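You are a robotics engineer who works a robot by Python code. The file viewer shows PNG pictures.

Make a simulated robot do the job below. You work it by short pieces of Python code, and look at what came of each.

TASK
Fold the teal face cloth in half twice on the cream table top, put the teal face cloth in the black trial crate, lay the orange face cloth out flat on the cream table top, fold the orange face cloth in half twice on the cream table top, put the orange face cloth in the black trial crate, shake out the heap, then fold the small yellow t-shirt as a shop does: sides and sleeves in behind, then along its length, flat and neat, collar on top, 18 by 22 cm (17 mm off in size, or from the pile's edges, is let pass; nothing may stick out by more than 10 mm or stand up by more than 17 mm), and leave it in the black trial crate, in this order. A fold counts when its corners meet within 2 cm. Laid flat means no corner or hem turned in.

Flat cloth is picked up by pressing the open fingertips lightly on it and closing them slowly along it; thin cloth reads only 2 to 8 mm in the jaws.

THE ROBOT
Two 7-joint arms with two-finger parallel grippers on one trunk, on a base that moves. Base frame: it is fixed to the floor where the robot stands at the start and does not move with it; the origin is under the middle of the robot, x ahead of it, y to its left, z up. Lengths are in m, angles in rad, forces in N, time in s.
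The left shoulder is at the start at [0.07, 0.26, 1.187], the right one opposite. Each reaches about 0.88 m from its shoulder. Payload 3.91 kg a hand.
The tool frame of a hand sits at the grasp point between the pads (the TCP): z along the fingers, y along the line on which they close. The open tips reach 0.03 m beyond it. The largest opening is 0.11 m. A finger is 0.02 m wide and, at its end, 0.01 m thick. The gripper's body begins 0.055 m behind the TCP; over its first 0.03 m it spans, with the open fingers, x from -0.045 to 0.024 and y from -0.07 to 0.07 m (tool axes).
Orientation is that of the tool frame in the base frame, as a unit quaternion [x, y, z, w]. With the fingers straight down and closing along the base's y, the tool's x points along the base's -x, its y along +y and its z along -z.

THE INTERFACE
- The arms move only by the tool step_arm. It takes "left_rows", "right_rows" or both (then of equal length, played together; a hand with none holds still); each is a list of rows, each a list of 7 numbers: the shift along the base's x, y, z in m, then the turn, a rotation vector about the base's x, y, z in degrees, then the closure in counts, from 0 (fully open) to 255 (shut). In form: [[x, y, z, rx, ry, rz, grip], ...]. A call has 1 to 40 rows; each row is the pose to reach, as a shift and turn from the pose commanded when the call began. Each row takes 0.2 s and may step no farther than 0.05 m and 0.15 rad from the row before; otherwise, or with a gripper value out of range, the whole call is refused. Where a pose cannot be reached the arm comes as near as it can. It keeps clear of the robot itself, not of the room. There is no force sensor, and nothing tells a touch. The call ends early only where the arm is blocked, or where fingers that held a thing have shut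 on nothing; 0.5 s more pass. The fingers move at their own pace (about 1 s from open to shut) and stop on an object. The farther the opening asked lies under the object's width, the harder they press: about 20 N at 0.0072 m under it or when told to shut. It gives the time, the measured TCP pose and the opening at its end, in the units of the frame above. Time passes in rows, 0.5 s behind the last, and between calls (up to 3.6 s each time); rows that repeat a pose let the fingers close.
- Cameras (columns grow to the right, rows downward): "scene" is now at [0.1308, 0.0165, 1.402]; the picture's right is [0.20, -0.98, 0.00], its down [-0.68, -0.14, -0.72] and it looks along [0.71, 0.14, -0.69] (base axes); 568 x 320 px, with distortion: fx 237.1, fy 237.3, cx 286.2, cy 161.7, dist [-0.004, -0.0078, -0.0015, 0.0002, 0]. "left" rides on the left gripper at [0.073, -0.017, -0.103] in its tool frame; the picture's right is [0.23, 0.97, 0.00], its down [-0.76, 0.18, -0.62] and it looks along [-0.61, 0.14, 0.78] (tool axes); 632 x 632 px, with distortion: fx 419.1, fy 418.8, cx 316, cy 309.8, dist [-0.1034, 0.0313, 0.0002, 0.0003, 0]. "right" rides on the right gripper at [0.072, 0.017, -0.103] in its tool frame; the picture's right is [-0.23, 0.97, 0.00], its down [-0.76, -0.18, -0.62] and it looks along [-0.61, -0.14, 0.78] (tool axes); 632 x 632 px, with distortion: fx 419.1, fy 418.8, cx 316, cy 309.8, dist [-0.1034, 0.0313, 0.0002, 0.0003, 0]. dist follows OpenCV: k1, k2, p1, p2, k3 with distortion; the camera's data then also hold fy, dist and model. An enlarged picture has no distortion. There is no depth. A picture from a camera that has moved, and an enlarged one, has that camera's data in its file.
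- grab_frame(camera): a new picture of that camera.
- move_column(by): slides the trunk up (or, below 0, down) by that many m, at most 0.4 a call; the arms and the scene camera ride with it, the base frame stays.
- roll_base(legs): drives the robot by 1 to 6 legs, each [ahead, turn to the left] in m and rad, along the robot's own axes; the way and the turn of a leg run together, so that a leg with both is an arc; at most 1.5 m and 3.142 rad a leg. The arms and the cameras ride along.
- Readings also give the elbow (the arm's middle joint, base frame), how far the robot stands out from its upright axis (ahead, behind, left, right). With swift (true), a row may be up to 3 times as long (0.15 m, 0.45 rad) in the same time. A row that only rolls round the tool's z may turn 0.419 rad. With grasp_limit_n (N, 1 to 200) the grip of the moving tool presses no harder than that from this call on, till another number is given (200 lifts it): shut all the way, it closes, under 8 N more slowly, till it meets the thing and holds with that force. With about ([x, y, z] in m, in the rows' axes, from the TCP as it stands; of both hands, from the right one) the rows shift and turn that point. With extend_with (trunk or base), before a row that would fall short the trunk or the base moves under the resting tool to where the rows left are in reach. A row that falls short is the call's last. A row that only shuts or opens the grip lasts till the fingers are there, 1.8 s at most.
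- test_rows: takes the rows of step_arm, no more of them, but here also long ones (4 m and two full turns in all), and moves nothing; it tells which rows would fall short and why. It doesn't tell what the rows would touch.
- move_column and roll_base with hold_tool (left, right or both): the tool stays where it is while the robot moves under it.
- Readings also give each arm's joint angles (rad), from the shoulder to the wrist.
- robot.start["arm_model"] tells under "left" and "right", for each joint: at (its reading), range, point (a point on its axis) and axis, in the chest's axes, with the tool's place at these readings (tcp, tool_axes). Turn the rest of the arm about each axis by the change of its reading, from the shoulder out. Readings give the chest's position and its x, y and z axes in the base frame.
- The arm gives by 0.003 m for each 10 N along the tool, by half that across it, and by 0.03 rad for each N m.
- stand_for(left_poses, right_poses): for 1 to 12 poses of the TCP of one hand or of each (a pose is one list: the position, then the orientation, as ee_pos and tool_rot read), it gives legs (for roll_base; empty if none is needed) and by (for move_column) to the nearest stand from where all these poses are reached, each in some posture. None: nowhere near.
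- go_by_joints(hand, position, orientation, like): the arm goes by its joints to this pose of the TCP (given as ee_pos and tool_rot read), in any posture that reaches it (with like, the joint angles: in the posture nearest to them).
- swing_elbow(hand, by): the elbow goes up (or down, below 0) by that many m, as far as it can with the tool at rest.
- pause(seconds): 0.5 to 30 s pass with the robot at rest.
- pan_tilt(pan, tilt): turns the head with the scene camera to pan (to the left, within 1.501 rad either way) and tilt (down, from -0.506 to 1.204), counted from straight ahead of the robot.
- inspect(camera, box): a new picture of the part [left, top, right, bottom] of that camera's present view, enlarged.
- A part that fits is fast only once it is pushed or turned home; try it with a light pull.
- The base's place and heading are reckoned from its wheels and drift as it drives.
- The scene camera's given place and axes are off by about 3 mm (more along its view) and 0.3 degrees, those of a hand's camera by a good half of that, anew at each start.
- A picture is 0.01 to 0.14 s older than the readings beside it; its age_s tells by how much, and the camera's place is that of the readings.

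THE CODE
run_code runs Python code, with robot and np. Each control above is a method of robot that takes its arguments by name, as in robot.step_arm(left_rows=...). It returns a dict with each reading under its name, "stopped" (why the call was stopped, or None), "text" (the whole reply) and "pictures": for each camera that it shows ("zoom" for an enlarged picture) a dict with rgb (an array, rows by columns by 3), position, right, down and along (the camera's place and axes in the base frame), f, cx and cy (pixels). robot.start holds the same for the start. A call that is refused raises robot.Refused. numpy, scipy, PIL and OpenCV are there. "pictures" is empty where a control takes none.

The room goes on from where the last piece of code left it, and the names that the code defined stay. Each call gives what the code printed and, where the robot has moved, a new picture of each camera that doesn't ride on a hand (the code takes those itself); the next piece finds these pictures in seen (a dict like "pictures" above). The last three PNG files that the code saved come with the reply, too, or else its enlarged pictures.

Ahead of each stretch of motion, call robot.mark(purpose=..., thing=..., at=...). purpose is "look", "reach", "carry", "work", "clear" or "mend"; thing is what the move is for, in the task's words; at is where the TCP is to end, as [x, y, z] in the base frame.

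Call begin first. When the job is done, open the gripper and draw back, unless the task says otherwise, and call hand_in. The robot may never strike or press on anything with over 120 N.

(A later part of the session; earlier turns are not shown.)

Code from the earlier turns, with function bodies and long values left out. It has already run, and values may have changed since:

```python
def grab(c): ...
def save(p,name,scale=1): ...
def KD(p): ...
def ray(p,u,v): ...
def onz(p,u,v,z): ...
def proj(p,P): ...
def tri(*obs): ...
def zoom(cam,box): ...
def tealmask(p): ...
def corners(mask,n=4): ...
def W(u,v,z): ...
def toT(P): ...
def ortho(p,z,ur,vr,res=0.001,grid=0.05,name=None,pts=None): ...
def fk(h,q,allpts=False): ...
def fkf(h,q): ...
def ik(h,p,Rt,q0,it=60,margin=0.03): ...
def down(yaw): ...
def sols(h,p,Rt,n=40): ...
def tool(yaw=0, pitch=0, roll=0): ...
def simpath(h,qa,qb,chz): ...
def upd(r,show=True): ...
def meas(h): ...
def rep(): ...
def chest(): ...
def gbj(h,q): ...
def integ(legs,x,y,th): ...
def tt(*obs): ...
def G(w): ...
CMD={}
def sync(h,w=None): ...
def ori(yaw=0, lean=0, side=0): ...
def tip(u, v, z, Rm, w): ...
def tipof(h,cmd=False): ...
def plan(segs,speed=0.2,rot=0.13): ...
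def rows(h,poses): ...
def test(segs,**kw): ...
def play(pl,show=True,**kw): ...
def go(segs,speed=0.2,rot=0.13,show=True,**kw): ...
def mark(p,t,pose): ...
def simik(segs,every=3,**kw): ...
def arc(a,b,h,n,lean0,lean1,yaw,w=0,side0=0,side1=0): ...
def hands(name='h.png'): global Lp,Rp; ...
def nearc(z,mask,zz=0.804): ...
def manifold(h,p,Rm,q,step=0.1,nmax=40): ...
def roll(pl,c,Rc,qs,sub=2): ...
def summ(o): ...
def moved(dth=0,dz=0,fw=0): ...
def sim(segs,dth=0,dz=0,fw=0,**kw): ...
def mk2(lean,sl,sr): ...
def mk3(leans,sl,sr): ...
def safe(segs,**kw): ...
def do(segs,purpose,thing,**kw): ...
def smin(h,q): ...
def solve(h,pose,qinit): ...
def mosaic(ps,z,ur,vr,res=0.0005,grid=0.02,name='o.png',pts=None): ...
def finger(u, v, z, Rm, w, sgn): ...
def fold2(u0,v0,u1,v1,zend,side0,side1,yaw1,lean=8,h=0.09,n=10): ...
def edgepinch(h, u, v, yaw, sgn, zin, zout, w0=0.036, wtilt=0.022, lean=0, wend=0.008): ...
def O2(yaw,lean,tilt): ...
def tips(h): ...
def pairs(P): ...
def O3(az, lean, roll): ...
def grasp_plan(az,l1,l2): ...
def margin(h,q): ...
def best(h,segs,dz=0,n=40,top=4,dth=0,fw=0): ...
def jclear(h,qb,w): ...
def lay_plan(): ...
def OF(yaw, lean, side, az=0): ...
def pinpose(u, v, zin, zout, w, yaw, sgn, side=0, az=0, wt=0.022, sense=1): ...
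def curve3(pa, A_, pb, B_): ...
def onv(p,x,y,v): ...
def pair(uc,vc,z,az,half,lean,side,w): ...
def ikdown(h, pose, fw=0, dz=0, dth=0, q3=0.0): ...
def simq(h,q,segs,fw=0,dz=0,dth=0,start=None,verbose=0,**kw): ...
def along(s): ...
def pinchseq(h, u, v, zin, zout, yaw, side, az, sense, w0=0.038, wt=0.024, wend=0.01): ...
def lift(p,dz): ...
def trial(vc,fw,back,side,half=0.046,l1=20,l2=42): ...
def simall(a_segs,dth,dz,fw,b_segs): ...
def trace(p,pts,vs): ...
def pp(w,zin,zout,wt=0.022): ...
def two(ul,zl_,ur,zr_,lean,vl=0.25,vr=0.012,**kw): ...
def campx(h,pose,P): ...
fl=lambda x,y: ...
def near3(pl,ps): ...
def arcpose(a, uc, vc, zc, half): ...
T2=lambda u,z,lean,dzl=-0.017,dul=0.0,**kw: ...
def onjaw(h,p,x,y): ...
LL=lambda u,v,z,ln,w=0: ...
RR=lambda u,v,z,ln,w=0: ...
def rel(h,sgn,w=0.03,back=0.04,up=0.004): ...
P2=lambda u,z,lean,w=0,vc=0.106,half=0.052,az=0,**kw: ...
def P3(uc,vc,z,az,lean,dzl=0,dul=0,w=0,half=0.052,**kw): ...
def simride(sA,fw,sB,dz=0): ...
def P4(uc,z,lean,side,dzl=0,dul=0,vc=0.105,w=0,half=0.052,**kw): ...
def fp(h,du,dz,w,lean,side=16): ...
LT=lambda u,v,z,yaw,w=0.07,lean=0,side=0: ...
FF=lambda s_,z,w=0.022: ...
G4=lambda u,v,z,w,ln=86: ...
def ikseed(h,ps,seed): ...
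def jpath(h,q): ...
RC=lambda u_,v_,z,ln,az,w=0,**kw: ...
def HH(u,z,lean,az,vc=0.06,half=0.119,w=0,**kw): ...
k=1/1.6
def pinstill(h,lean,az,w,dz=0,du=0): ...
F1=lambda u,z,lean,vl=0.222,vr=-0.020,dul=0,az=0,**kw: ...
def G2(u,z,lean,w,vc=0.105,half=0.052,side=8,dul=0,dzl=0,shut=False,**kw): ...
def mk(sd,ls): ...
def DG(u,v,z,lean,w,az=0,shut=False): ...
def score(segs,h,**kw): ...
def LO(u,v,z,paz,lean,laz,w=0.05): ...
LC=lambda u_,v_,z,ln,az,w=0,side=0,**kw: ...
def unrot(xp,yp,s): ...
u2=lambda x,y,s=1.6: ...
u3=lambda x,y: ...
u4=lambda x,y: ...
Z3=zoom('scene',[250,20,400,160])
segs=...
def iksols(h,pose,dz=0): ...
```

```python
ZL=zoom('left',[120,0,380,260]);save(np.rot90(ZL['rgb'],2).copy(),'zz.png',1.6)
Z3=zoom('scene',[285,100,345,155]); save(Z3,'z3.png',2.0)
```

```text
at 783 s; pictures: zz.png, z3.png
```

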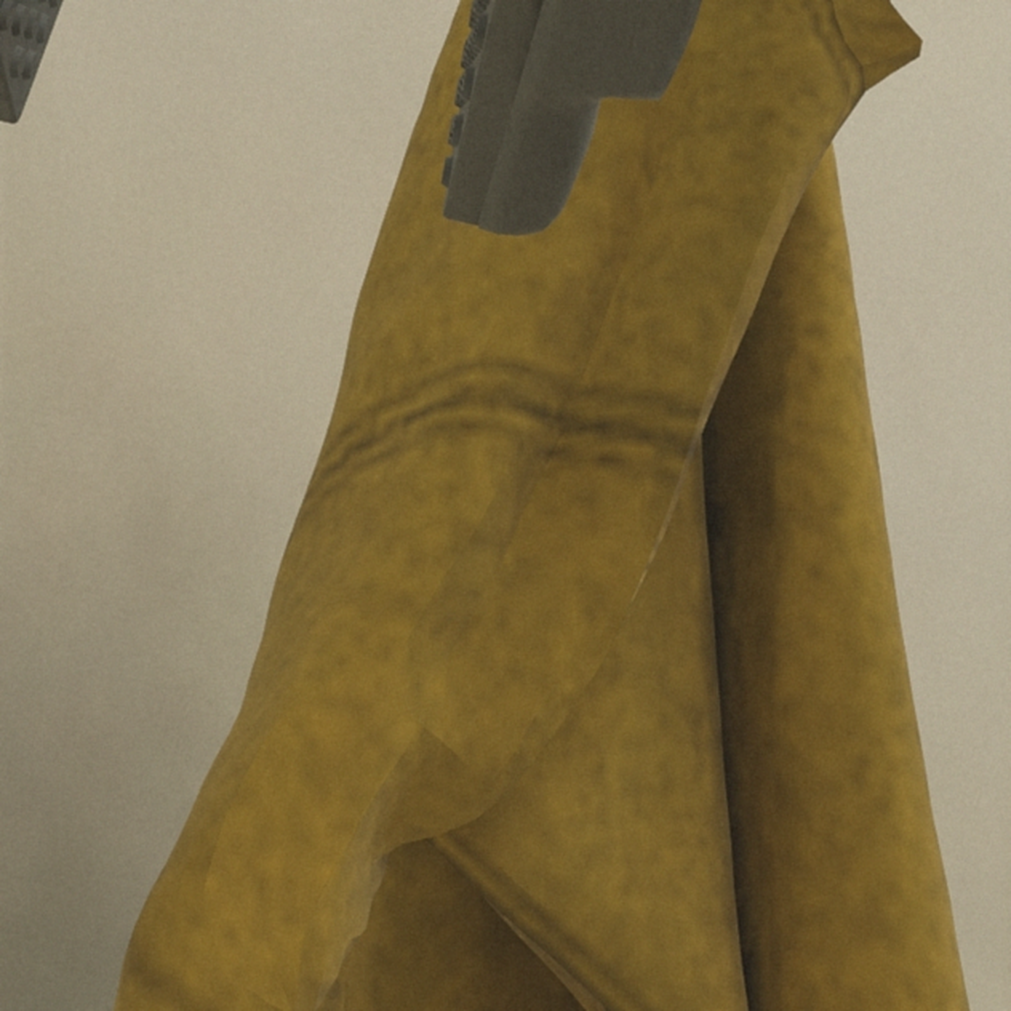

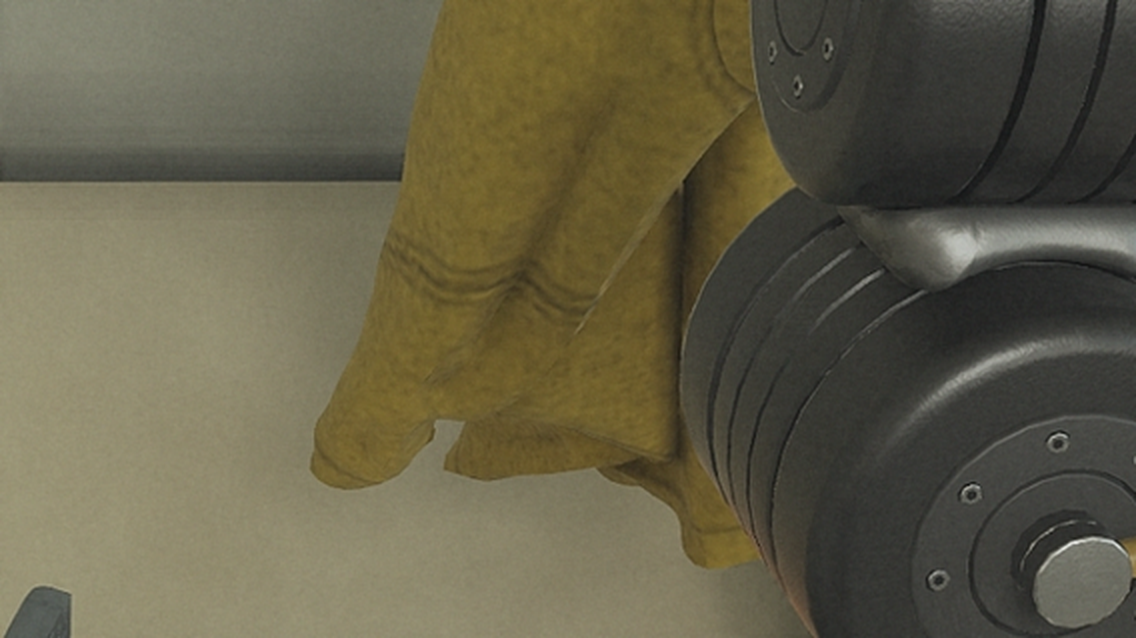

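```python
for nm,a,b in [('seam L',(385,252),(322,470)),('seam ridge',(455,288),(470,395)),('seam valley',(522,276),(555,425)),('seam R',(588,310),(695,445)),('neck',(753,95),(863,92)),('sleeve end',(330,480),(130,1000))]:
    print(nm,tt((Z3,a[0]/2,a[1]/2),(ZL,*u2(*b))))
print('fold',curve3 and '', tt((Z3,678/2,440/2),(ZL,*u2(745,1000))),tt((Z3,683/2,250/2),(ZL,*u2(712,600))))
```

```text
seam L (array([0.992, 0.057, 1.034]), array([0., 0.]))
seam ridge (array([0.966, 0.041, 1.049]), array([0.001, 0.001]))
seam valley (array([0.97 , 0.022, 1.05 ]), array([0.001, 0.001]))
seam R (array([0.955, 0.004, 1.05 ]), array([0., 0.]))
neck (array([ 0.957, -0.029,  1.128]), array([0.001, 0.001]))
sleeve end (array([0.974, 0.073, 0.955]), array([0.003, 0.003]))
fold  (array([ 0.976, -0.03 ,  0.971]), array([0.004, 0.004])) (array([ 0.994, -0.028,  1.032]), array([0.001, 0.001]))
at 783 s; pictures: none, as the robot has not moved
```

```python
s=iksols('right',CMD['right']);print(len(s))
for x in s[::max(1,len(s)//8)]: print(x)
for v_,azr in [(0.10,-5),(0.08,-10),(0.12,5)]:
    print(v_,azr,ikdown('right',tip(1.0,v_,1.32,OF(110,88,0,azr),0)))
for v_,azl in [(0.015,0),(0.10,10),(0.12,15),(0.14,20)]:
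    r=test([dict(L=tip(0.975,v_,1.05,OF(0,85,0,azl),0.04))])
```

```text
65
(array([ 0.588, -0.052,  1.101]), array([ 0.426, -0.243, -0.402,  2.073,  0.627, -0.911,  2.766]))
(array([ 0.774, -0.262,  1.409]), array([ 1.541,  0.36 , -1.591,  2.028, -1.436, -1.574,  0.055]))
(array([ 0.774, -0.262,  1.41 ]), array([ 1.544,  0.36 , -1.595,  2.028, -1.436, -1.573,  0.058]))
(array([ 0.774, -0.261,  1.416]), array([ 1.562,  0.359, -1.622,  2.029, -1.415, -1.567,  0.064]))
(array([ 0.772, -0.268,  1.437]), array([ 1.628,  0.377, -1.727,  2.045, -1.192, -1.549, -0.06 ]))
(array([ 0.767, -0.275,  1.467]), array([ 1.727,  0.392, -1.897,  2.065, -0.835, -1.528, -0.26 ]))
(array([ 0.765, -0.275,  1.48 ]), array([ 1.77 ,  0.391, -1.979,  2.071, -0.667, -1.522, -0.353]))
(array([ 0.76 , -0.264,  1.519]), array([ 1.9  ,  0.346, -2.29 ,  2.083,  0.015, -1.513, -0.743]))
(array([ 0.762, -0.234,  1.537]), array([ 1.958,  0.25 , -2.536,  2.073,  0.606, -1.52 , -1.082]))
0.1 -5 (array([ 1.562,  0.141, -1.848,  1.839,  0.033, -1.77 , -0.104]), array([ 0.788, -0.181,  1.409]))
0.08 -10 (array([ 1.523,  0.153, -1.787,  1.833, -0.038, -1.846, -0.089]), array([ 0.788, -0.185,  1.396]))
0.12 5 (array([ 1.634,  0.166, -1.928,  1.88 ,  0.012, -1.598, -0.01 ]), array([ 0.788, -0.192,  1.434]))
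5 rows: left hand would fall short: row 5 (row 5: the arm would meet the robot's body; short by 0.01 m and 0.017 rad; another posture of the arm reaches the last pose; with extend_with the robot looks for a place from which the rows are in reach)
5 rows: every row is in reach
5 rows: left hand would fall short: row 5 (row 5: the arm would meet the robot's body; short by 0.008 m and 0.035 rad; another posture of the arm reaches the last pose; with extend_with the robot looks for a place from which the rows are in reach)
6 rows: left hand would fall short: row 6 (row 6: the arm would meet the robot's body; short by 0.022 m and 0.122 rad; another posture of the arm reaches the last pose; with extend_with the robot looks for a place from which the rows are in reach)
at 783 s; pictures: scene
```

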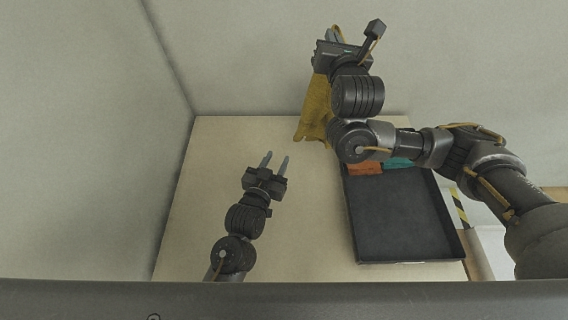

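```python
Rg=OF(0,82,0,-3)
FG=lambda u_,v_,z_,w: finger(u_,v_,z_,Rg,w,1)
r=test([dict(L=FG(0.92,0.028,1.056,0.038)),dict(L=FG(0.979,0.024,1.05,0.038))])
if 'short' not in r['text']:
    ZL1=ZL
    do([dict(L=FG(0.925,0.027,1.056,0.038),v=0.15)],'reach','heap')
    ZL=zoom('left',[200,40,440,280]);save(np.rot90(ZL['rgb'],2).copy(),'zz.png',1.6)
    Z3=zoom('scene',[285,110,345,165]); save(Z3,'z3.png',1.6)
```

```text
6 rows: every row is in reach
   l q2min -0.37 elb v 0.207..0.269 q5 0.18..0.88 q6 -0.29..-0.12 q7 -0.42..-0.19 emax 0.0003 end [ 0.152 -0.371 -0.853  1.335  0.882 -0.14  -0.192]
5 rows: every row is in reach
l tcpT [0.8942, 0.0102, 1.0616] w 0.0372 elbT [0.613 0.26  1.115] q [0.581, -0.197, -1.623, 1.189, 1.401, -0.717, 0.281]
r tcpT [0.9701, -0.0037, 1.3218] w 0.0028 elbT [ 0.727 -0.25   1.235] q [1.028, 0.328, -1.433, 2.028, 1.473, -1.131, -3.021]
t 786.3 base [0.3118, 0.1756, 0.187] chest [0.3141, 0.1747, 1.4211] out [0.66, 0.28, 0.33, 0.41]
l tip [0.9239, 0.0086, 1.0574] err [-0.1  0.6  1.4]
at 787 s; pictures: scene, zz.png, z3.png
```

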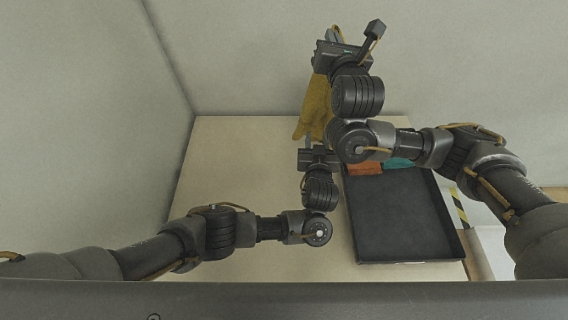

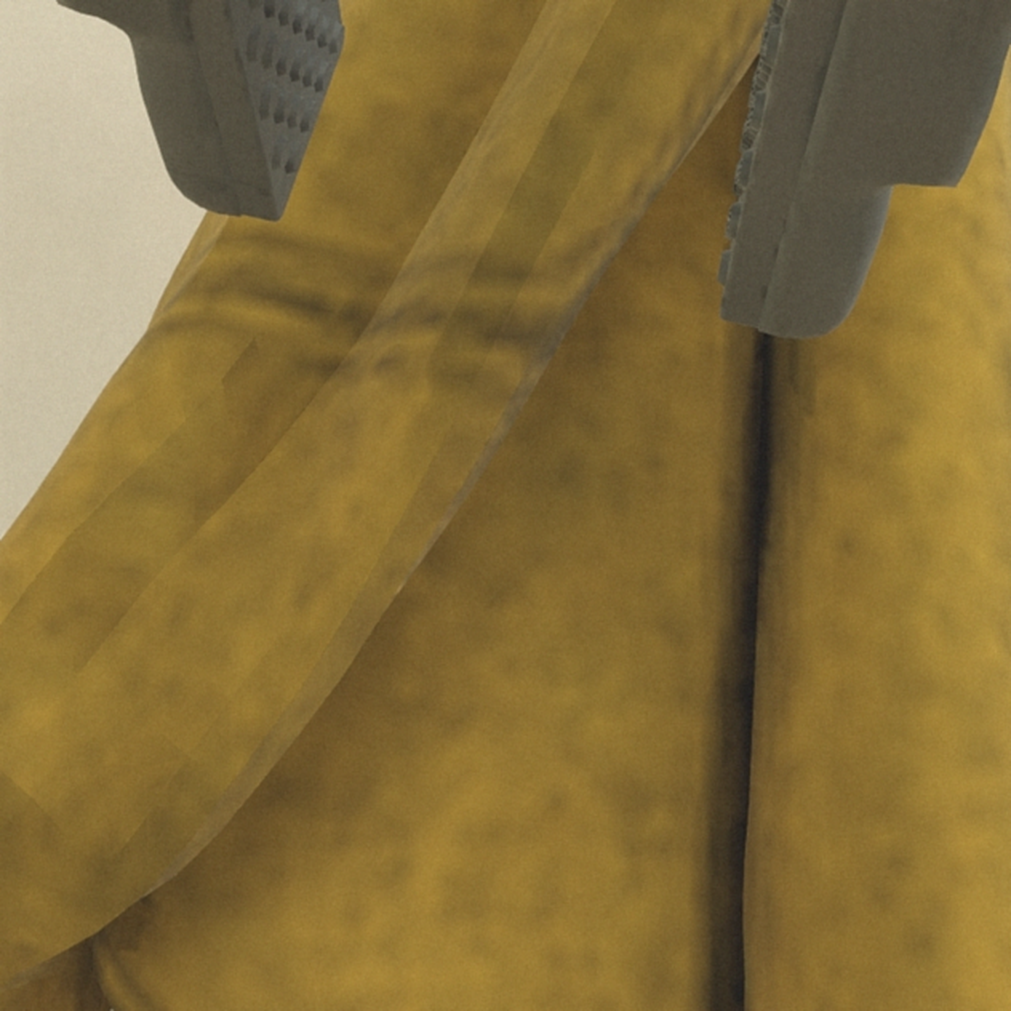

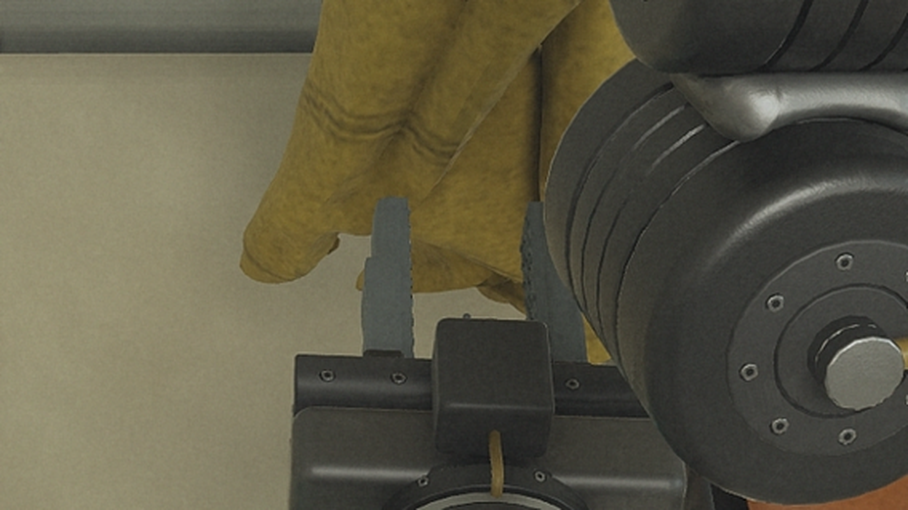

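```python
print(tt((ZL,*u2(552,335)),(Z3,452*k,155*k)),tt((ZL,*u2(365,320)),(Z3,402*k,127*k)))
last=FG(0.980,0.024,1.052,0.004);last[2]=0
do([dict(L=FG(0.978,0.025,1.052,0.037),v=0.1),dict(L=FG(0.979,0.024,1.052,0.02),n=2),dict(L=last,n=3)],'reach','heap')
ZL=zoom('left',[200,80,440,320]);save(np.rot90(ZL['rgb'],2).copy(),'zz.png',1.4)
Z3=zoom('scene',[285,105,345,160]); save(Z3,'z3.png',1.6)
```

```text
(array([0.957, 0.006, 1.05 ]), array([0.004, 0.004])) (array([0.969, 0.025, 1.05 ]), array([0.002, 0.002]))
   l q2min -0.22 elb v 0.253..0.270 q5 1.19..1.33 q6 -0.71..-0.70 q7 0.35..0.48 emax 0.0000 end [ 0.643 -0.171 -1.549  1.071  1.195 -0.703  0.469]
8 rows: every row is in reach
l tcpT [0.9503, 0.0238, 1.0572] w 0.0028 elbT [0.632 0.269 1.125] q [0.63, -0.175, -1.52, 1.08, 1.192, -0.684, 0.443]
r tcpT [0.9702, -0.0042, 1.3217] w 0.0028 elbT [ 0.727 -0.25   1.235] q [1.028, 0.328, -1.433, 2.028, 1.473, -1.131, -3.021]
t 788.7 base [0.3118, 0.1756, 0.187] chest [0.3142, 0.1744, 1.4211] out [0.66, 0.28, 0.33, 0.42]
l tip [0.98, 0.0223, 1.053] err [0.1 0.3 1. ]
at 790 s; pictures: scene, zz.png, z3.png
```

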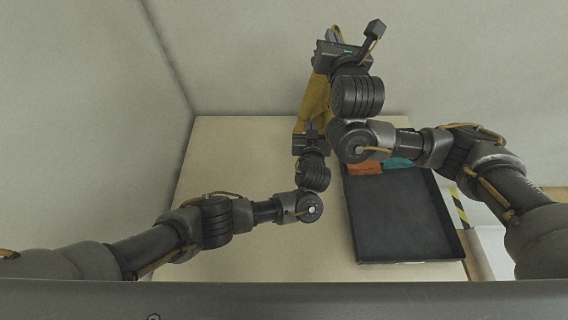

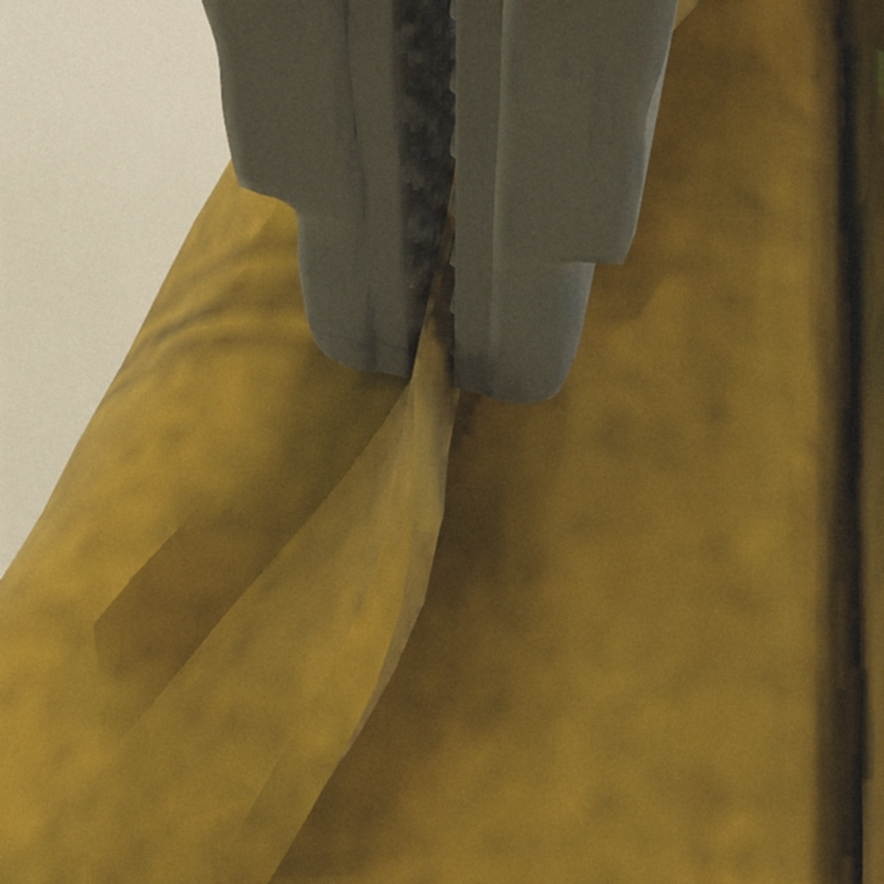

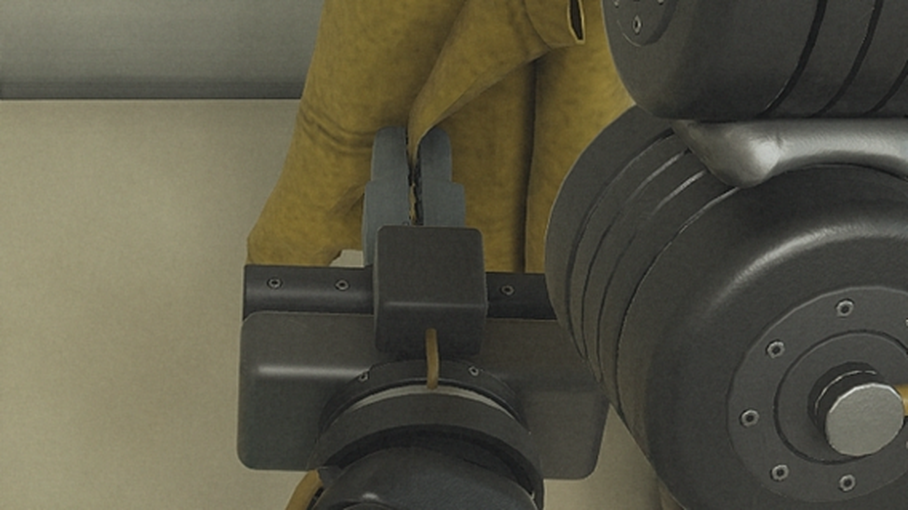

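```python
def SH(u,z,lean,vc=0.14,half=0.125,azl=0,azr=0,w=0,**kw): return dict(L=tip(u,vc+half,z,OF(-90,lean,0,azl),w),R=tip(u,vc-half,z,OF(90,lean,0,azr),w),**kw)
s1=dict(L=tip(0.99,0.13,1.10,OF(-40,80,0,-3),0),R=tip(1.0,-0.005,1.29,OF(130,84,0,8),0),v=0.14)
s2=SH(1.0,1.22,76,0.125,azr=8,v=0.14)
sim([s1]);sim([s1,s2]);r=test([s1,s2])
```

```text
l q2min -0.11 elb v 0.291..0.388 q5 1.22..1.34 q6 -0.95..-0.74 q7 -0.32..0.31 emax 0.0000 end [ 0.81   0.146 -1.684  1.532  1.345 -0.95  -0.322]
   r q2min 0.33 elb v -0.280..-0.252 q5 1.10..1.44 q6 -1.14..-1.13 q7 -2.91..-2.09 emax 0.0002 end [ 0.925  0.411 -1.318  2.047  1.097 -1.138 -2.086]
   l q2min -0.11 elb v 0.291..0.470 q5 1.22..1.44 q6 -1.17..-0.74 q7 -1.68..0.31 emax 0.0003 end [ 0.832  0.362 -1.316  1.978  1.436 -1.174 -1.676]
   r q2min 0.33 elb v -0.280..-0.252 q5 0.83..1.44 q6 -1.14..-1.13 q7 -2.91..-1.34 emax 0.0003 end [ 0.714  0.356 -1.102  1.987  0.832 -1.128 -1.342]
13 rows: every row is in reach
at 790 s; pictures: scene
```

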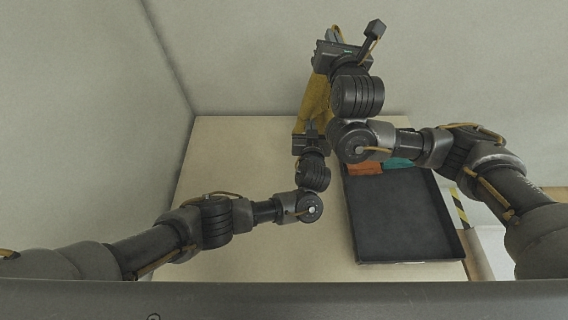

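```python
s1=dict(L=tip(0.995,0.17,1.13,OF(-55,79,0,-3),0),R=tip(1.0,-0.005,1.27,OF(115,82,0,8),0),v=0.14)
if do([s1],'work','heap'):
    robot.mark(purpose='work',thing='heap',at=CMD['left'][0].tolist())
    upd(robot.swing_elbow(hand='left',by=-0.10));upd(robot.swing_elbow(hand='right',by=-0.10))
    do([s2],'work','heap')
hands()
Z3=zoom('scene',[190,20,370,160]); save(Z3,'z3.png',2.0)
```

```text
l q2min -0.11 elb v 0.292..0.430 q5 1.22..1.39 q6 -1.04..-0.74 q7 -0.61..0.30 emax 0.0000 end [ 0.899  0.256 -1.725  1.685  1.387 -1.042 -0.607]
   r q2min 0.33 elb v -0.276..-0.249 q5 1.01..1.44 q6 -1.14..-1.12 q7 -2.93..-1.82 emax 0.0003 end [ 0.847  0.398 -1.238  2.035  1.01  -1.125 -1.816]
8 rows: every row is in reach
l tcpT [0.9656, 0.1718, 1.1371] w 0.0028 elbT [0.666 0.422 1.141] q [0.719, 0.236, -1.431, 1.716, 1.248, -0.922, -0.768]
r tcpT [0.9708, -0.0106, 1.2748] w 0.0028 elbT [ 0.669 -0.265  1.167] q [0.759, 0.365, -1.101, 2.044, 0.916, -1.098, -1.833]
t 792.6 base [0.3118, 0.1756, 0.187] chest [0.3142, 0.1743, 1.4205] out [0.66, 0.28, 0.38, 0.44]
l tip [0.9949, 0.1703, 1.1313] err [-0.1  0.3  1.3]
r tip [1.0002, -0.0064, 1.2707] err [ 0.2 -1.4  0.7]
l tcpT [0.9659, 0.1722, 1.1368] w 0.0028 elbT [0.545 0.325 1.067] q [0.288, -0.056, -0.691, 1.773, 0.761, -0.637, -1.173]
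r tcpT [0.9708, -0.0102, 1.2745] w 0.0028 elbT [ 0.669 -0.265  1.167] q [0.759, 0.365, -1.103, 2.044, 0.918, -1.096, -1.833]
t 794.4 base [0.3118, 0.1756, 0.187] chest [0.3145, 0.1748, 1.4212] out [0.66, 0.28, 0.32, 0.44]
l tcpT [0.9657, 0.1715, 1.137] w 0.0028 elbT [0.546 0.325 1.066] q [0.29, -0.056, -0.693, 1.775, 0.764, -0.639, -1.175]
r tcpT [0.9708, -0.0112, 1.2749] w 0.0028 elbT [ 0.596 -0.144  1.09 ] q [0.442, 0.012, -0.541, 2.059, 0.576, -1.009, -2.194]
t 796.0 base [0.3118, 0.1756, 0.187] chest [0.3145, 0.1741, 1.4203] out [0.66, 0.28, 0.32, 0.33]
   l q2min -0.02 elb v 0.337..0.373 q5 0.79..1.03 q6 -1.01..-0.72 q7 -1.98..-1.31 emax 0.0002 end [ 0.469  0.074 -0.693  2.012  1.034 -1.015 -1.984]
   r q2min -0.10 elb v -0.134..-0.106 q5 0.54..0.61 q6 -1.01..-1.01 q7 -2.19..-1.89 emax 0.0001 end [ 0.361 -0.095 -0.452  2.002  0.538 -1.008 -1.888]
5 rows: every row is in reach
l tcpT [0.9703, 0.2506, 1.2284] w 0.0028 elbT [0.608 0.367 1.093] q [0.469, 0.058, -0.686, 2.014, 1.058, -1.018, -2.025]
r tcpT [0.9713, -0.005, 1.2274] w 0.0028 elbT [ 0.569 -0.108  1.079] q [0.36, -0.089, -0.449, 2.005, 0.525, -1.007, -1.845]
t 797.8 base [0.3117, 0.1756, 0.187] chest [0.3141, 0.1748, 1.4203] out [0.66, 0.28, 0.34, 0.32]
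l tip [0.9993, 0.2507, 1.221] err [-0.7  0.7  1. ]
r tip [1.0002, -0.001, 1.2202] err [ 0.2 -1.   0.2]
at 799 s; pictures: scene, h.png, z3.png
```

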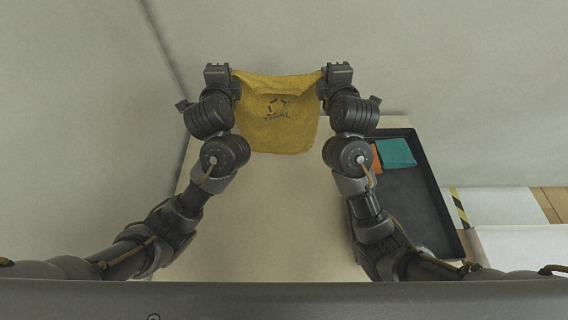

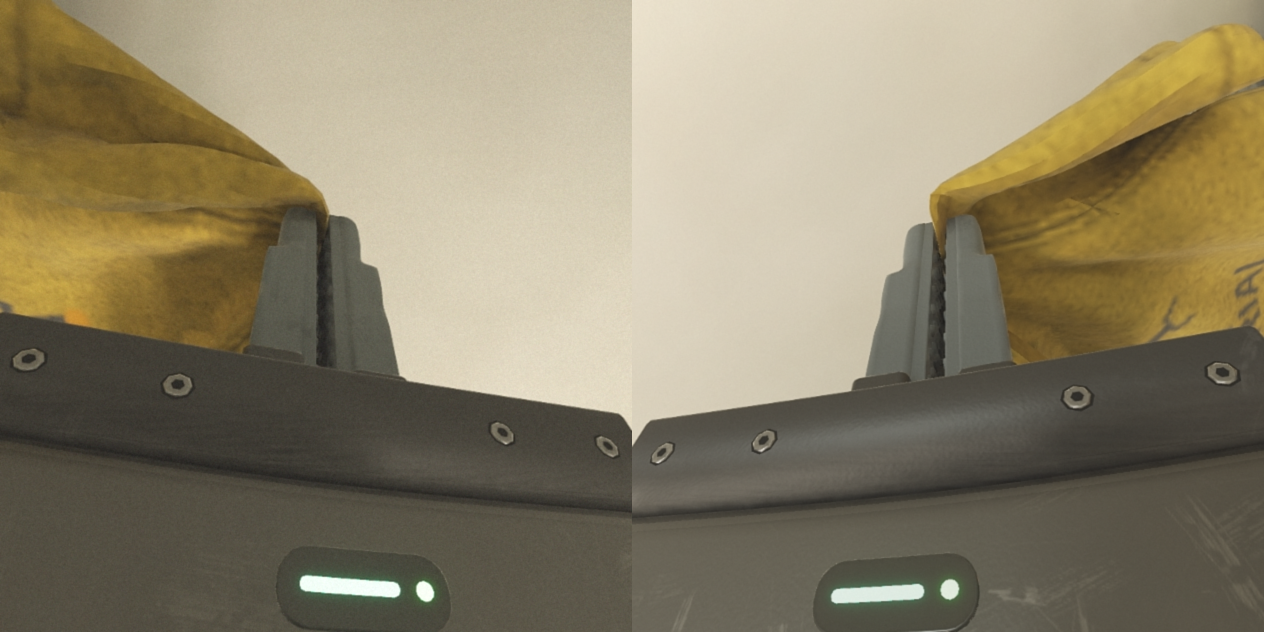

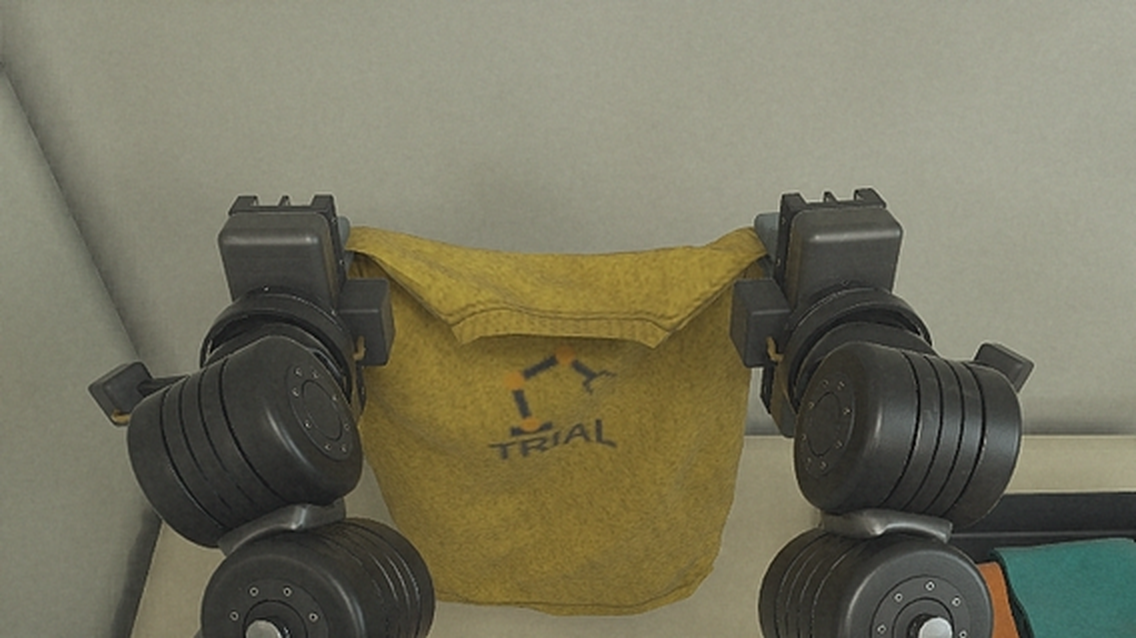

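```python
s0=SH(0.95,1.22,66,0.13,0.131,azr=4,v=0.14)
sh_=[dict(SH(0.90,1.31,72,0.13,0.131,azr=4),force_n=1),dict(SH(0.97,1.21,66,0.13,0.131,azr=4),force_n=1),dict(SH(0.90,1.31,72,0.13,0.131,azr=4),force_n=1),dict(SH(0.97,1.21,66,0.13,0.131,azr=4),force_n=1),dict(SH(0.97,1.21,66,0.13,0.131,azr=4),force_n=1)]
sim([s0]+sh_)
if do([s0],'work','heap'):
    mark('work','heap',sh_[-1]['L']);r=play(plan(sh_),swift=True)
hands()
Z3=zoom('scene',[190,30,370,170]); save(Z3,'z3.png',2.0)
```

```text
l q2min -0.37 elb v 0.215..0.335 q5 1.38..1.44 q6 -1.10..-0.95 q7 -2.97..-2.42 emax 0.0398 end [ 0.444 -0.297 -0.367  2.105  1.391 -1.096 -2.829]
   r q2min -0.37 elb v -0.082..-0.002 q5 1.02..1.44 q6 -1.11..-0.99 q7 -2.97..-2.30 emax 0.0363 end [ 0.454 -0.268 -0.519  2.041  1.359 -1.113 -2.677]
   l q2min -0.37 elb v 0.220..0.335 q5 1.38..1.44 q6 -1.10..-1.06 q7 -2.97..-2.42 emax 0.0053 end [ 0.418 -0.368 -0.336  2.187  1.436 -1.064 -2.972]
   r q2min -0.37 elb v -0.082..-0.005 q5 1.02..1.44 q6 -1.11..-1.07 q7 -2.90..-2.30 emax 0.0028 end [ 0.423 -0.371 -0.458  2.124  1.436 -1.073 -2.898]
2 rows: left hand would fall short: row 2 (row 2: the arm would meet the robot's body; short by 0.015 m and 0.052 rad; another posture of the arm reaches the last pose; with extend_with the robot looks for a place from which the rows are in reach)
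NOT MOVED
at 801 s; pictures: scene, h.png, z3.png
```

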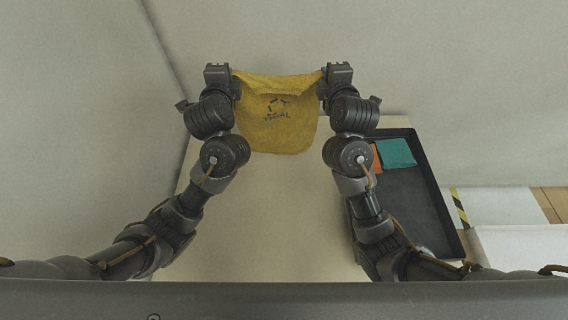

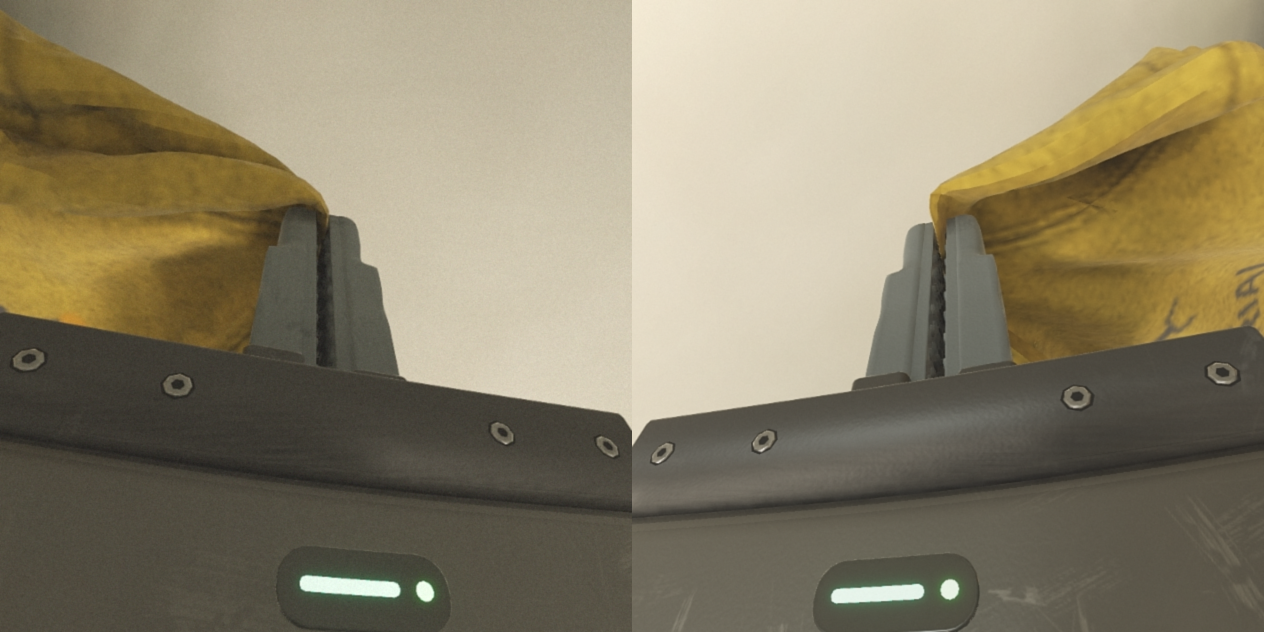

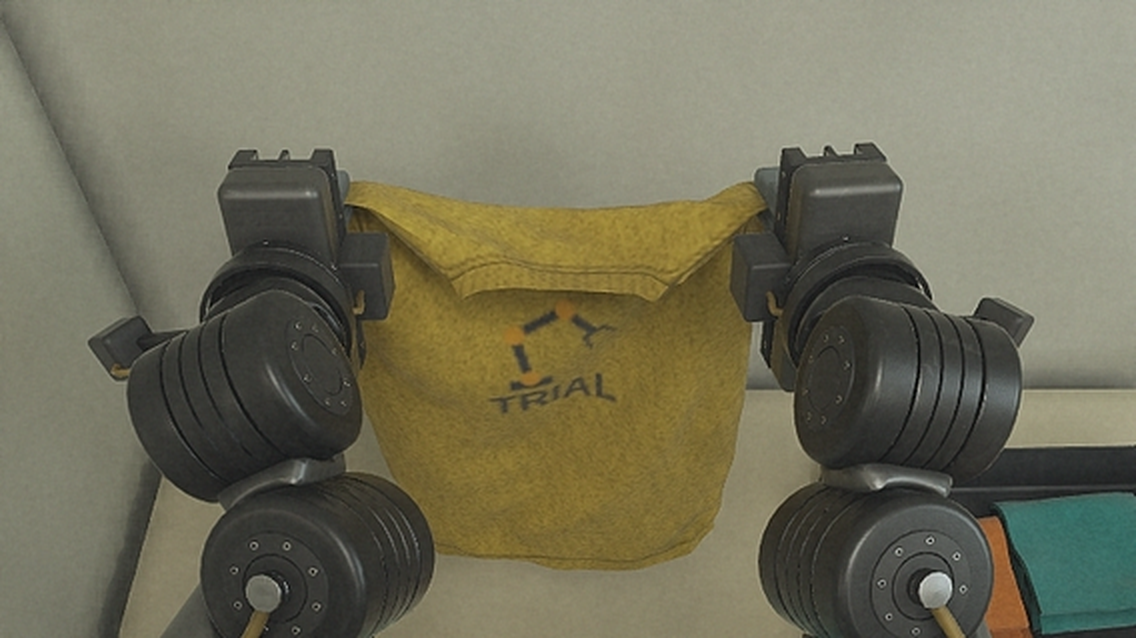

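```python
hf=0.131;vc=0.135
s0=SH(1.02,1.17,74,vc,hf,azr=6,v=0.14)
A_=dict(SH(0.985,1.26,88,vc,hf,azr=6),force_n=1);B_=dict(s0,force_n=1)
sh_=[A_,B_,A_,B_,B_]
sim([s0]+sh_);r=test([s0,SH(0.985,1.26,88,vc,hf,azr=6),s0])
```

```text
l q2min 0.12 elb v 0.391..0.434 q5 0.74..1.02 q6 -0.99..-0.84 q7 -1.87..-1.57 emax 0.0003 end [ 0.479  0.24  -0.772  1.894  0.806 -0.988 -1.568]
   r q2min -0.09 elb v -0.120..-0.107 q5 0.50..0.61 q6 -0.95..-0.79 q7 -1.90..-1.76 emax 0.0001 end [ 0.361 -0.052 -0.499  1.853  0.522 -0.897 -1.758]
9 rows: every row is in reach
at 801 s; pictures: scene
```

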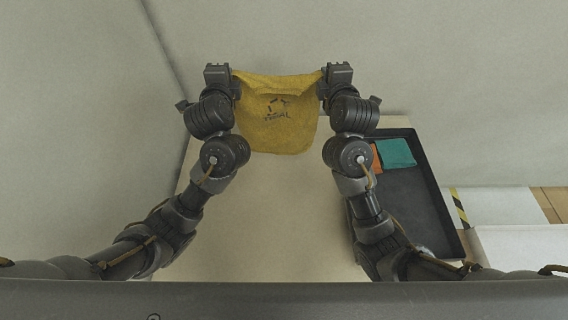

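```python
s0=SH(1.02,1.17,74,vc,hf,azl=3,azr=6,v=0.14)
A_=dict(SH(0.985,1.26,88,vc,hf,azl=3,azr=6),force_n=1);B_=dict(s0,force_n=1)
if do([s0],'work','heap'):
    mark('work','heap',B_['L']);r=play(plan([A_,B_,A_,B_,B_]),swift=True)
hands()
Z3=zoom('scene',[190,40,370,180]); save(Z3,'z3.png',2.0)
```

```text
l q2min 0.09 elb v 0.380..0.386 q5 0.89..0.95 q6 -0.97..-0.93 q7 -1.88..-1.78 emax 0.0001 end [ 0.43   0.106 -0.666  1.876  0.885 -0.933 -1.778]
   r q2min -0.09 elb v -0.109..-0.107 q5 0.50..0.51 q6 -0.95..-0.89 q7 -1.83..-1.80 emax 0.0000 end [ 0.343 -0.091 -0.452  1.854  0.496 -0.887 -1.801]
2 rows: every row is in reach
l tcpT [0.9913, 0.2653, 1.1791] w 0.0028 elbT [0.595 0.386 1.087] q [0.428, 0.105, -0.66, 1.878, 0.881, -0.934, -1.78]
r tcpT [0.9912, 0.0001, 1.179] w 0.0028 elbT [ 0.561 -0.104  1.076] q [0.335, -0.101, -0.431, 1.859, 0.469, -0.878, -1.772]
t 801.5 base [0.3118, 0.1756, 0.187] chest [0.314, 0.1746, 1.4206] out [0.68, 0.28, 0.35, 0.32]
l tip [1.0201, 0.2668, 1.1708] err [0.1 0.8 0.8]
r tip [1.0199, 0.0032, 1.1709] err [-0.1 -0.8  0.9]
l tcpT [0.9942, 0.2654, 1.1781] w 0.0028 elbT [0.597 0.389 1.088] q [0.435, 0.113, -0.667, 1.868, 0.873, -0.935, -1.759]
r tcpT [0.9942, -0.0001, 1.1773] w 0.0028 elbT [ 0.564 -0.109  1.077] q [0.344, -0.087, -0.44, 1.847, 0.464, -0.883, -1.749]
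t 804.0 base [0.3117, 0.1756, 0.187] chest [0.3145, 0.1744, 1.4209] out [0.69, 0.28, 0.36, 0.32]
l tip [1.023, 0.2669, 1.1698] err [ 3.   0.9 -0.2]
r tip [1.0228, 0.0031, 1.169] err [ 2.8 -0.9 -1. ]
at 805 s; pictures: scene, h.png, z3.png
```

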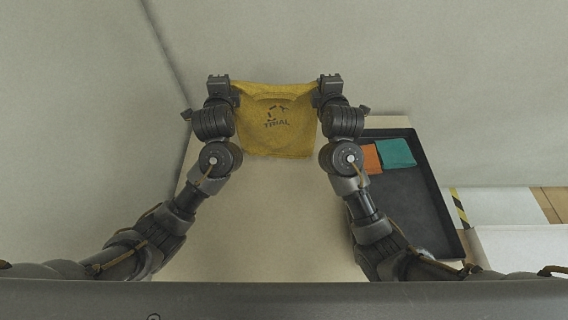

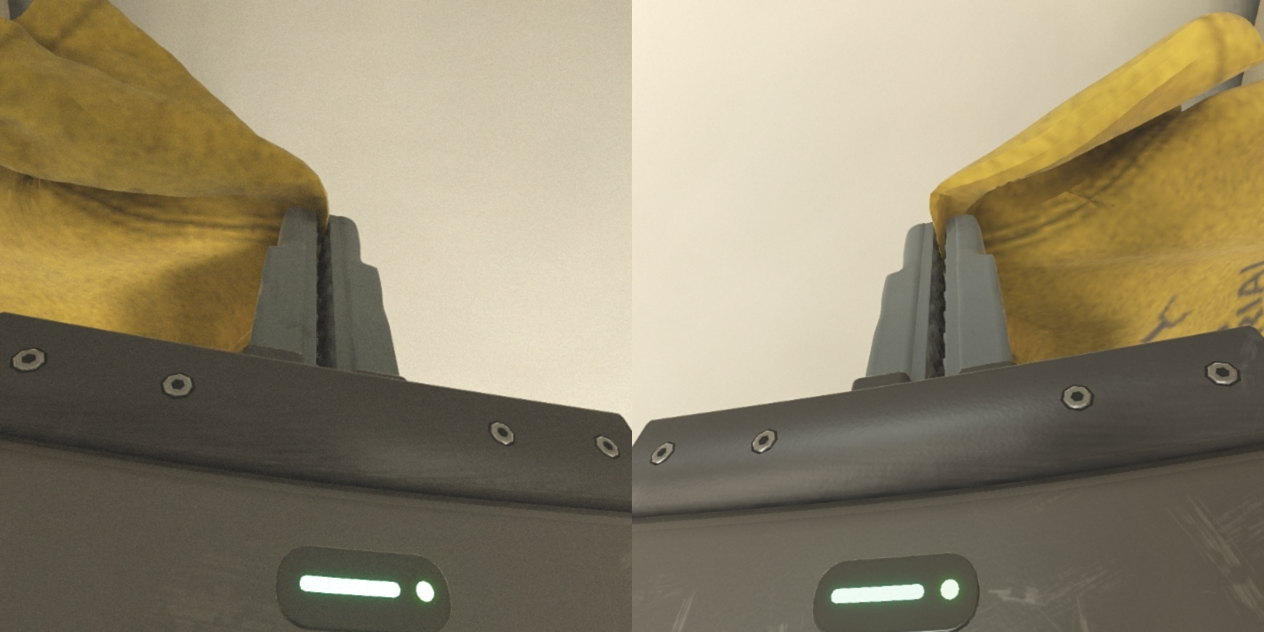

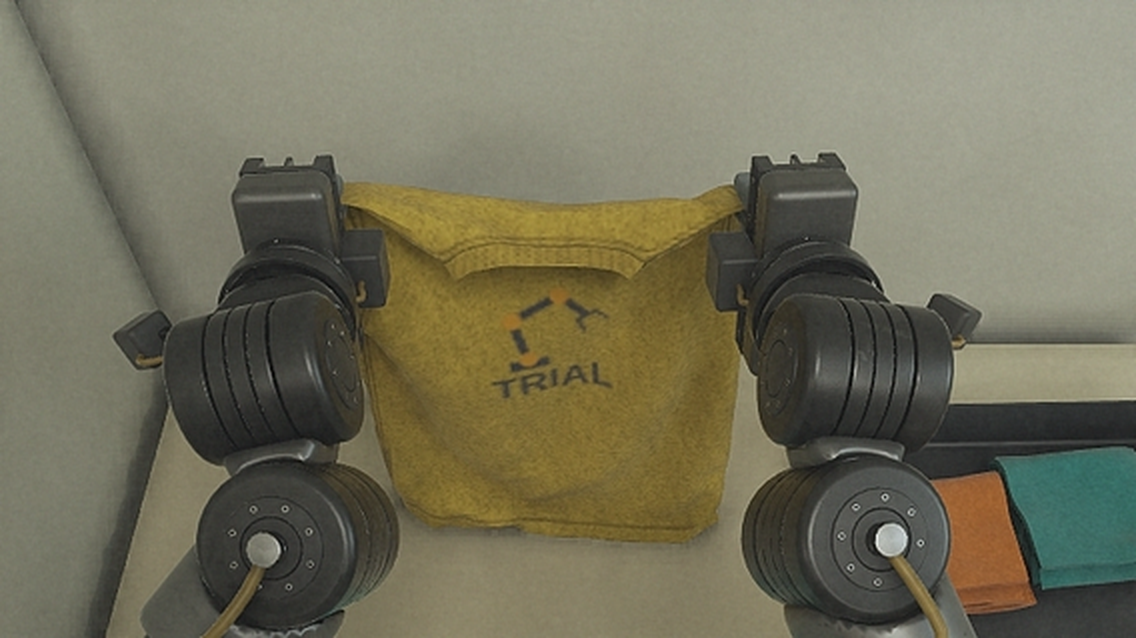

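```python
def onu(p,x,y,u_):
    a=toT(onz(p,x,y,0.8));b=toT(p['position']);t_=(u_-b[0])/(a[0]-b[0]);return b+(a-b)*t_
for u_ in (1.0,1.02,1.04,1.06): print(u_,onu(Z3,550/2,537/2,u_).round(3),onu(Z3,410/2,515/2,u_).round(3),onu(Z3,715/2,525/2,u_).round(3))
vc=0.155
sA=[SH(1.085,1.15,70,0.15,hf,azl=3,azr=6,v=0.12),SH(1.06,1.085,66,vc,hf,azl=3,azr=6,v=0.12)]
sB=[SH(0.81,0.96,58,vc,hf,azl=0,azr=8),SH(0.675,0.85,48,vc,hf,azl=0,azr=8),SH(0.645,0.835,45,vc,hf,azl=0,azr=8,v=0.1)]
o=simride(sA,-0.12,sB)
```

```text
1.0 [1.    0.141 0.81 ] [1.    0.262 0.846] [ 1.    -0.006  0.826]
1.02 [1.02  0.143 0.779] [1.02  0.267 0.818] [ 1.02  -0.01   0.797]
1.04 [1.04  0.144 0.749] [1.04  0.273 0.789] [ 1.04  -0.014  0.767]
1.06 [1.06  0.145 0.719] [1.06  0.279 0.76 ] [ 1.06  -0.018  0.738]
   l q2min 0.11 elb v 0.391..0.396 q5 0.51..0.77 q6 -0.95..-0.89 q7 -1.67..-1.46 emax 0.0001 end [ 0.422  0.125 -0.535  1.626  0.513 -0.89  -1.463]
   r q2min -0.13 elb v -0.105..-0.094 q5 0.38..0.46 q6 -0.88..-0.80 q7 -1.75..-1.68 emax 0.0000 end [ 0.4   -0.13  -0.416  1.54   0.389 -0.797 -1.678]
fw -0.12 dz 0
   l q2min 0.14 elb v 0.404..0.441 q5 0.53..0.61 q6 -0.89..-0.71 q7 -1.47..-1.42 emax 0.0002 end [-0.218  0.243 -0.672  1.779  0.613 -0.726 -1.422]
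   r q2min -0.12 elb v -0.126..-0.097 q5 0.40..0.50 q6 -0.80..-0.64 q7 -1.71..-1.69 emax 0.0002 end [-0.252 -0.022 -0.571  1.7    0.501 -0.653 -1.712]
at 805 s; pictures: none, as the robot has not moved
```

```python
Z3=zoom('scene',[232,135,322,175]); save(Z3,'z3.png',2.0)
S=grab('scene')
for y in (147,153): print(onu(S,275,y,1.0).round(3))
```

```text
[1.    0.142 0.885]
[1.    0.144 0.845]
at 806 s; pictures: z3.png
```

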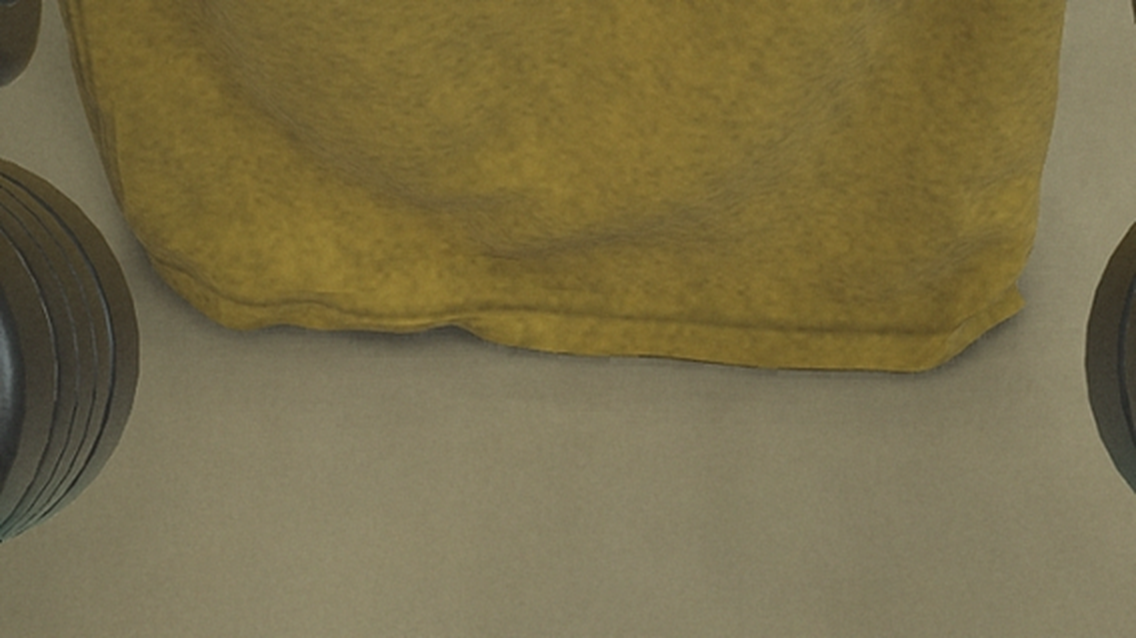

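```python
vc=0.155
sA=[SH(1.06,1.215,78,0.145,hf,azl=3,azr=6,v=0.12),SH(1.135,1.215,76,vc,hf,azl=3,azr=6,v=0.08),dict(SH(1.135,1.215,76,vc,hf,azl=3,azr=6),n=4),SH(1.11,1.17,74,vc,hf,azl=3,azr=6,v=0.12)]
sB=[SH(0.88,1.075,68,vc,hf,azl=2,azr=7),SH(0.77,0.965,58,vc,hf,azl=0,azr=8),SH(0.665,0.865,48,vc,hf,azl=0,azr=8),SH(0.63,0.85,45,vc,hf,azl=0,azr=8,v=0.1)]
o=simride(sA,-0.12,sB)
```

```text
l q2min 0.09 elb v 0.384..0.394 q5 0.45..0.84 q6 -0.93..-0.85 q7 -1.74..-1.46 emax 0.0002 end [ 0.565  0.107 -0.512  1.576  0.484 -0.85  -1.463]
   r q2min -0.16 elb v -0.106..-0.086 q5 0.32..0.49 q6 -0.88..-0.76 q7 -1.78..-1.65 emax 0.0002 end [ 0.545 -0.145 -0.379  1.489  0.344 -0.755 -1.656]
fw -0.12 dz 0
   l q2min 0.13 elb v 0.397..0.449 q5 0.53..0.69 q6 -0.87..-0.75 q7 -1.55..-1.45 emax 0.0002 end [-0.241  0.269 -0.717  1.855  0.692 -0.756 -1.464]
   r q2min -0.13 elb v -0.129..-0.092 q5 0.37..0.55 q6 -0.79..-0.67 q7 -1.76..-1.68 emax 0.0002 end [-0.289 -0.014 -0.598  1.777  0.554 -0.68  -1.758]
at 806 s; pictures: none, as the robot has not moved
```

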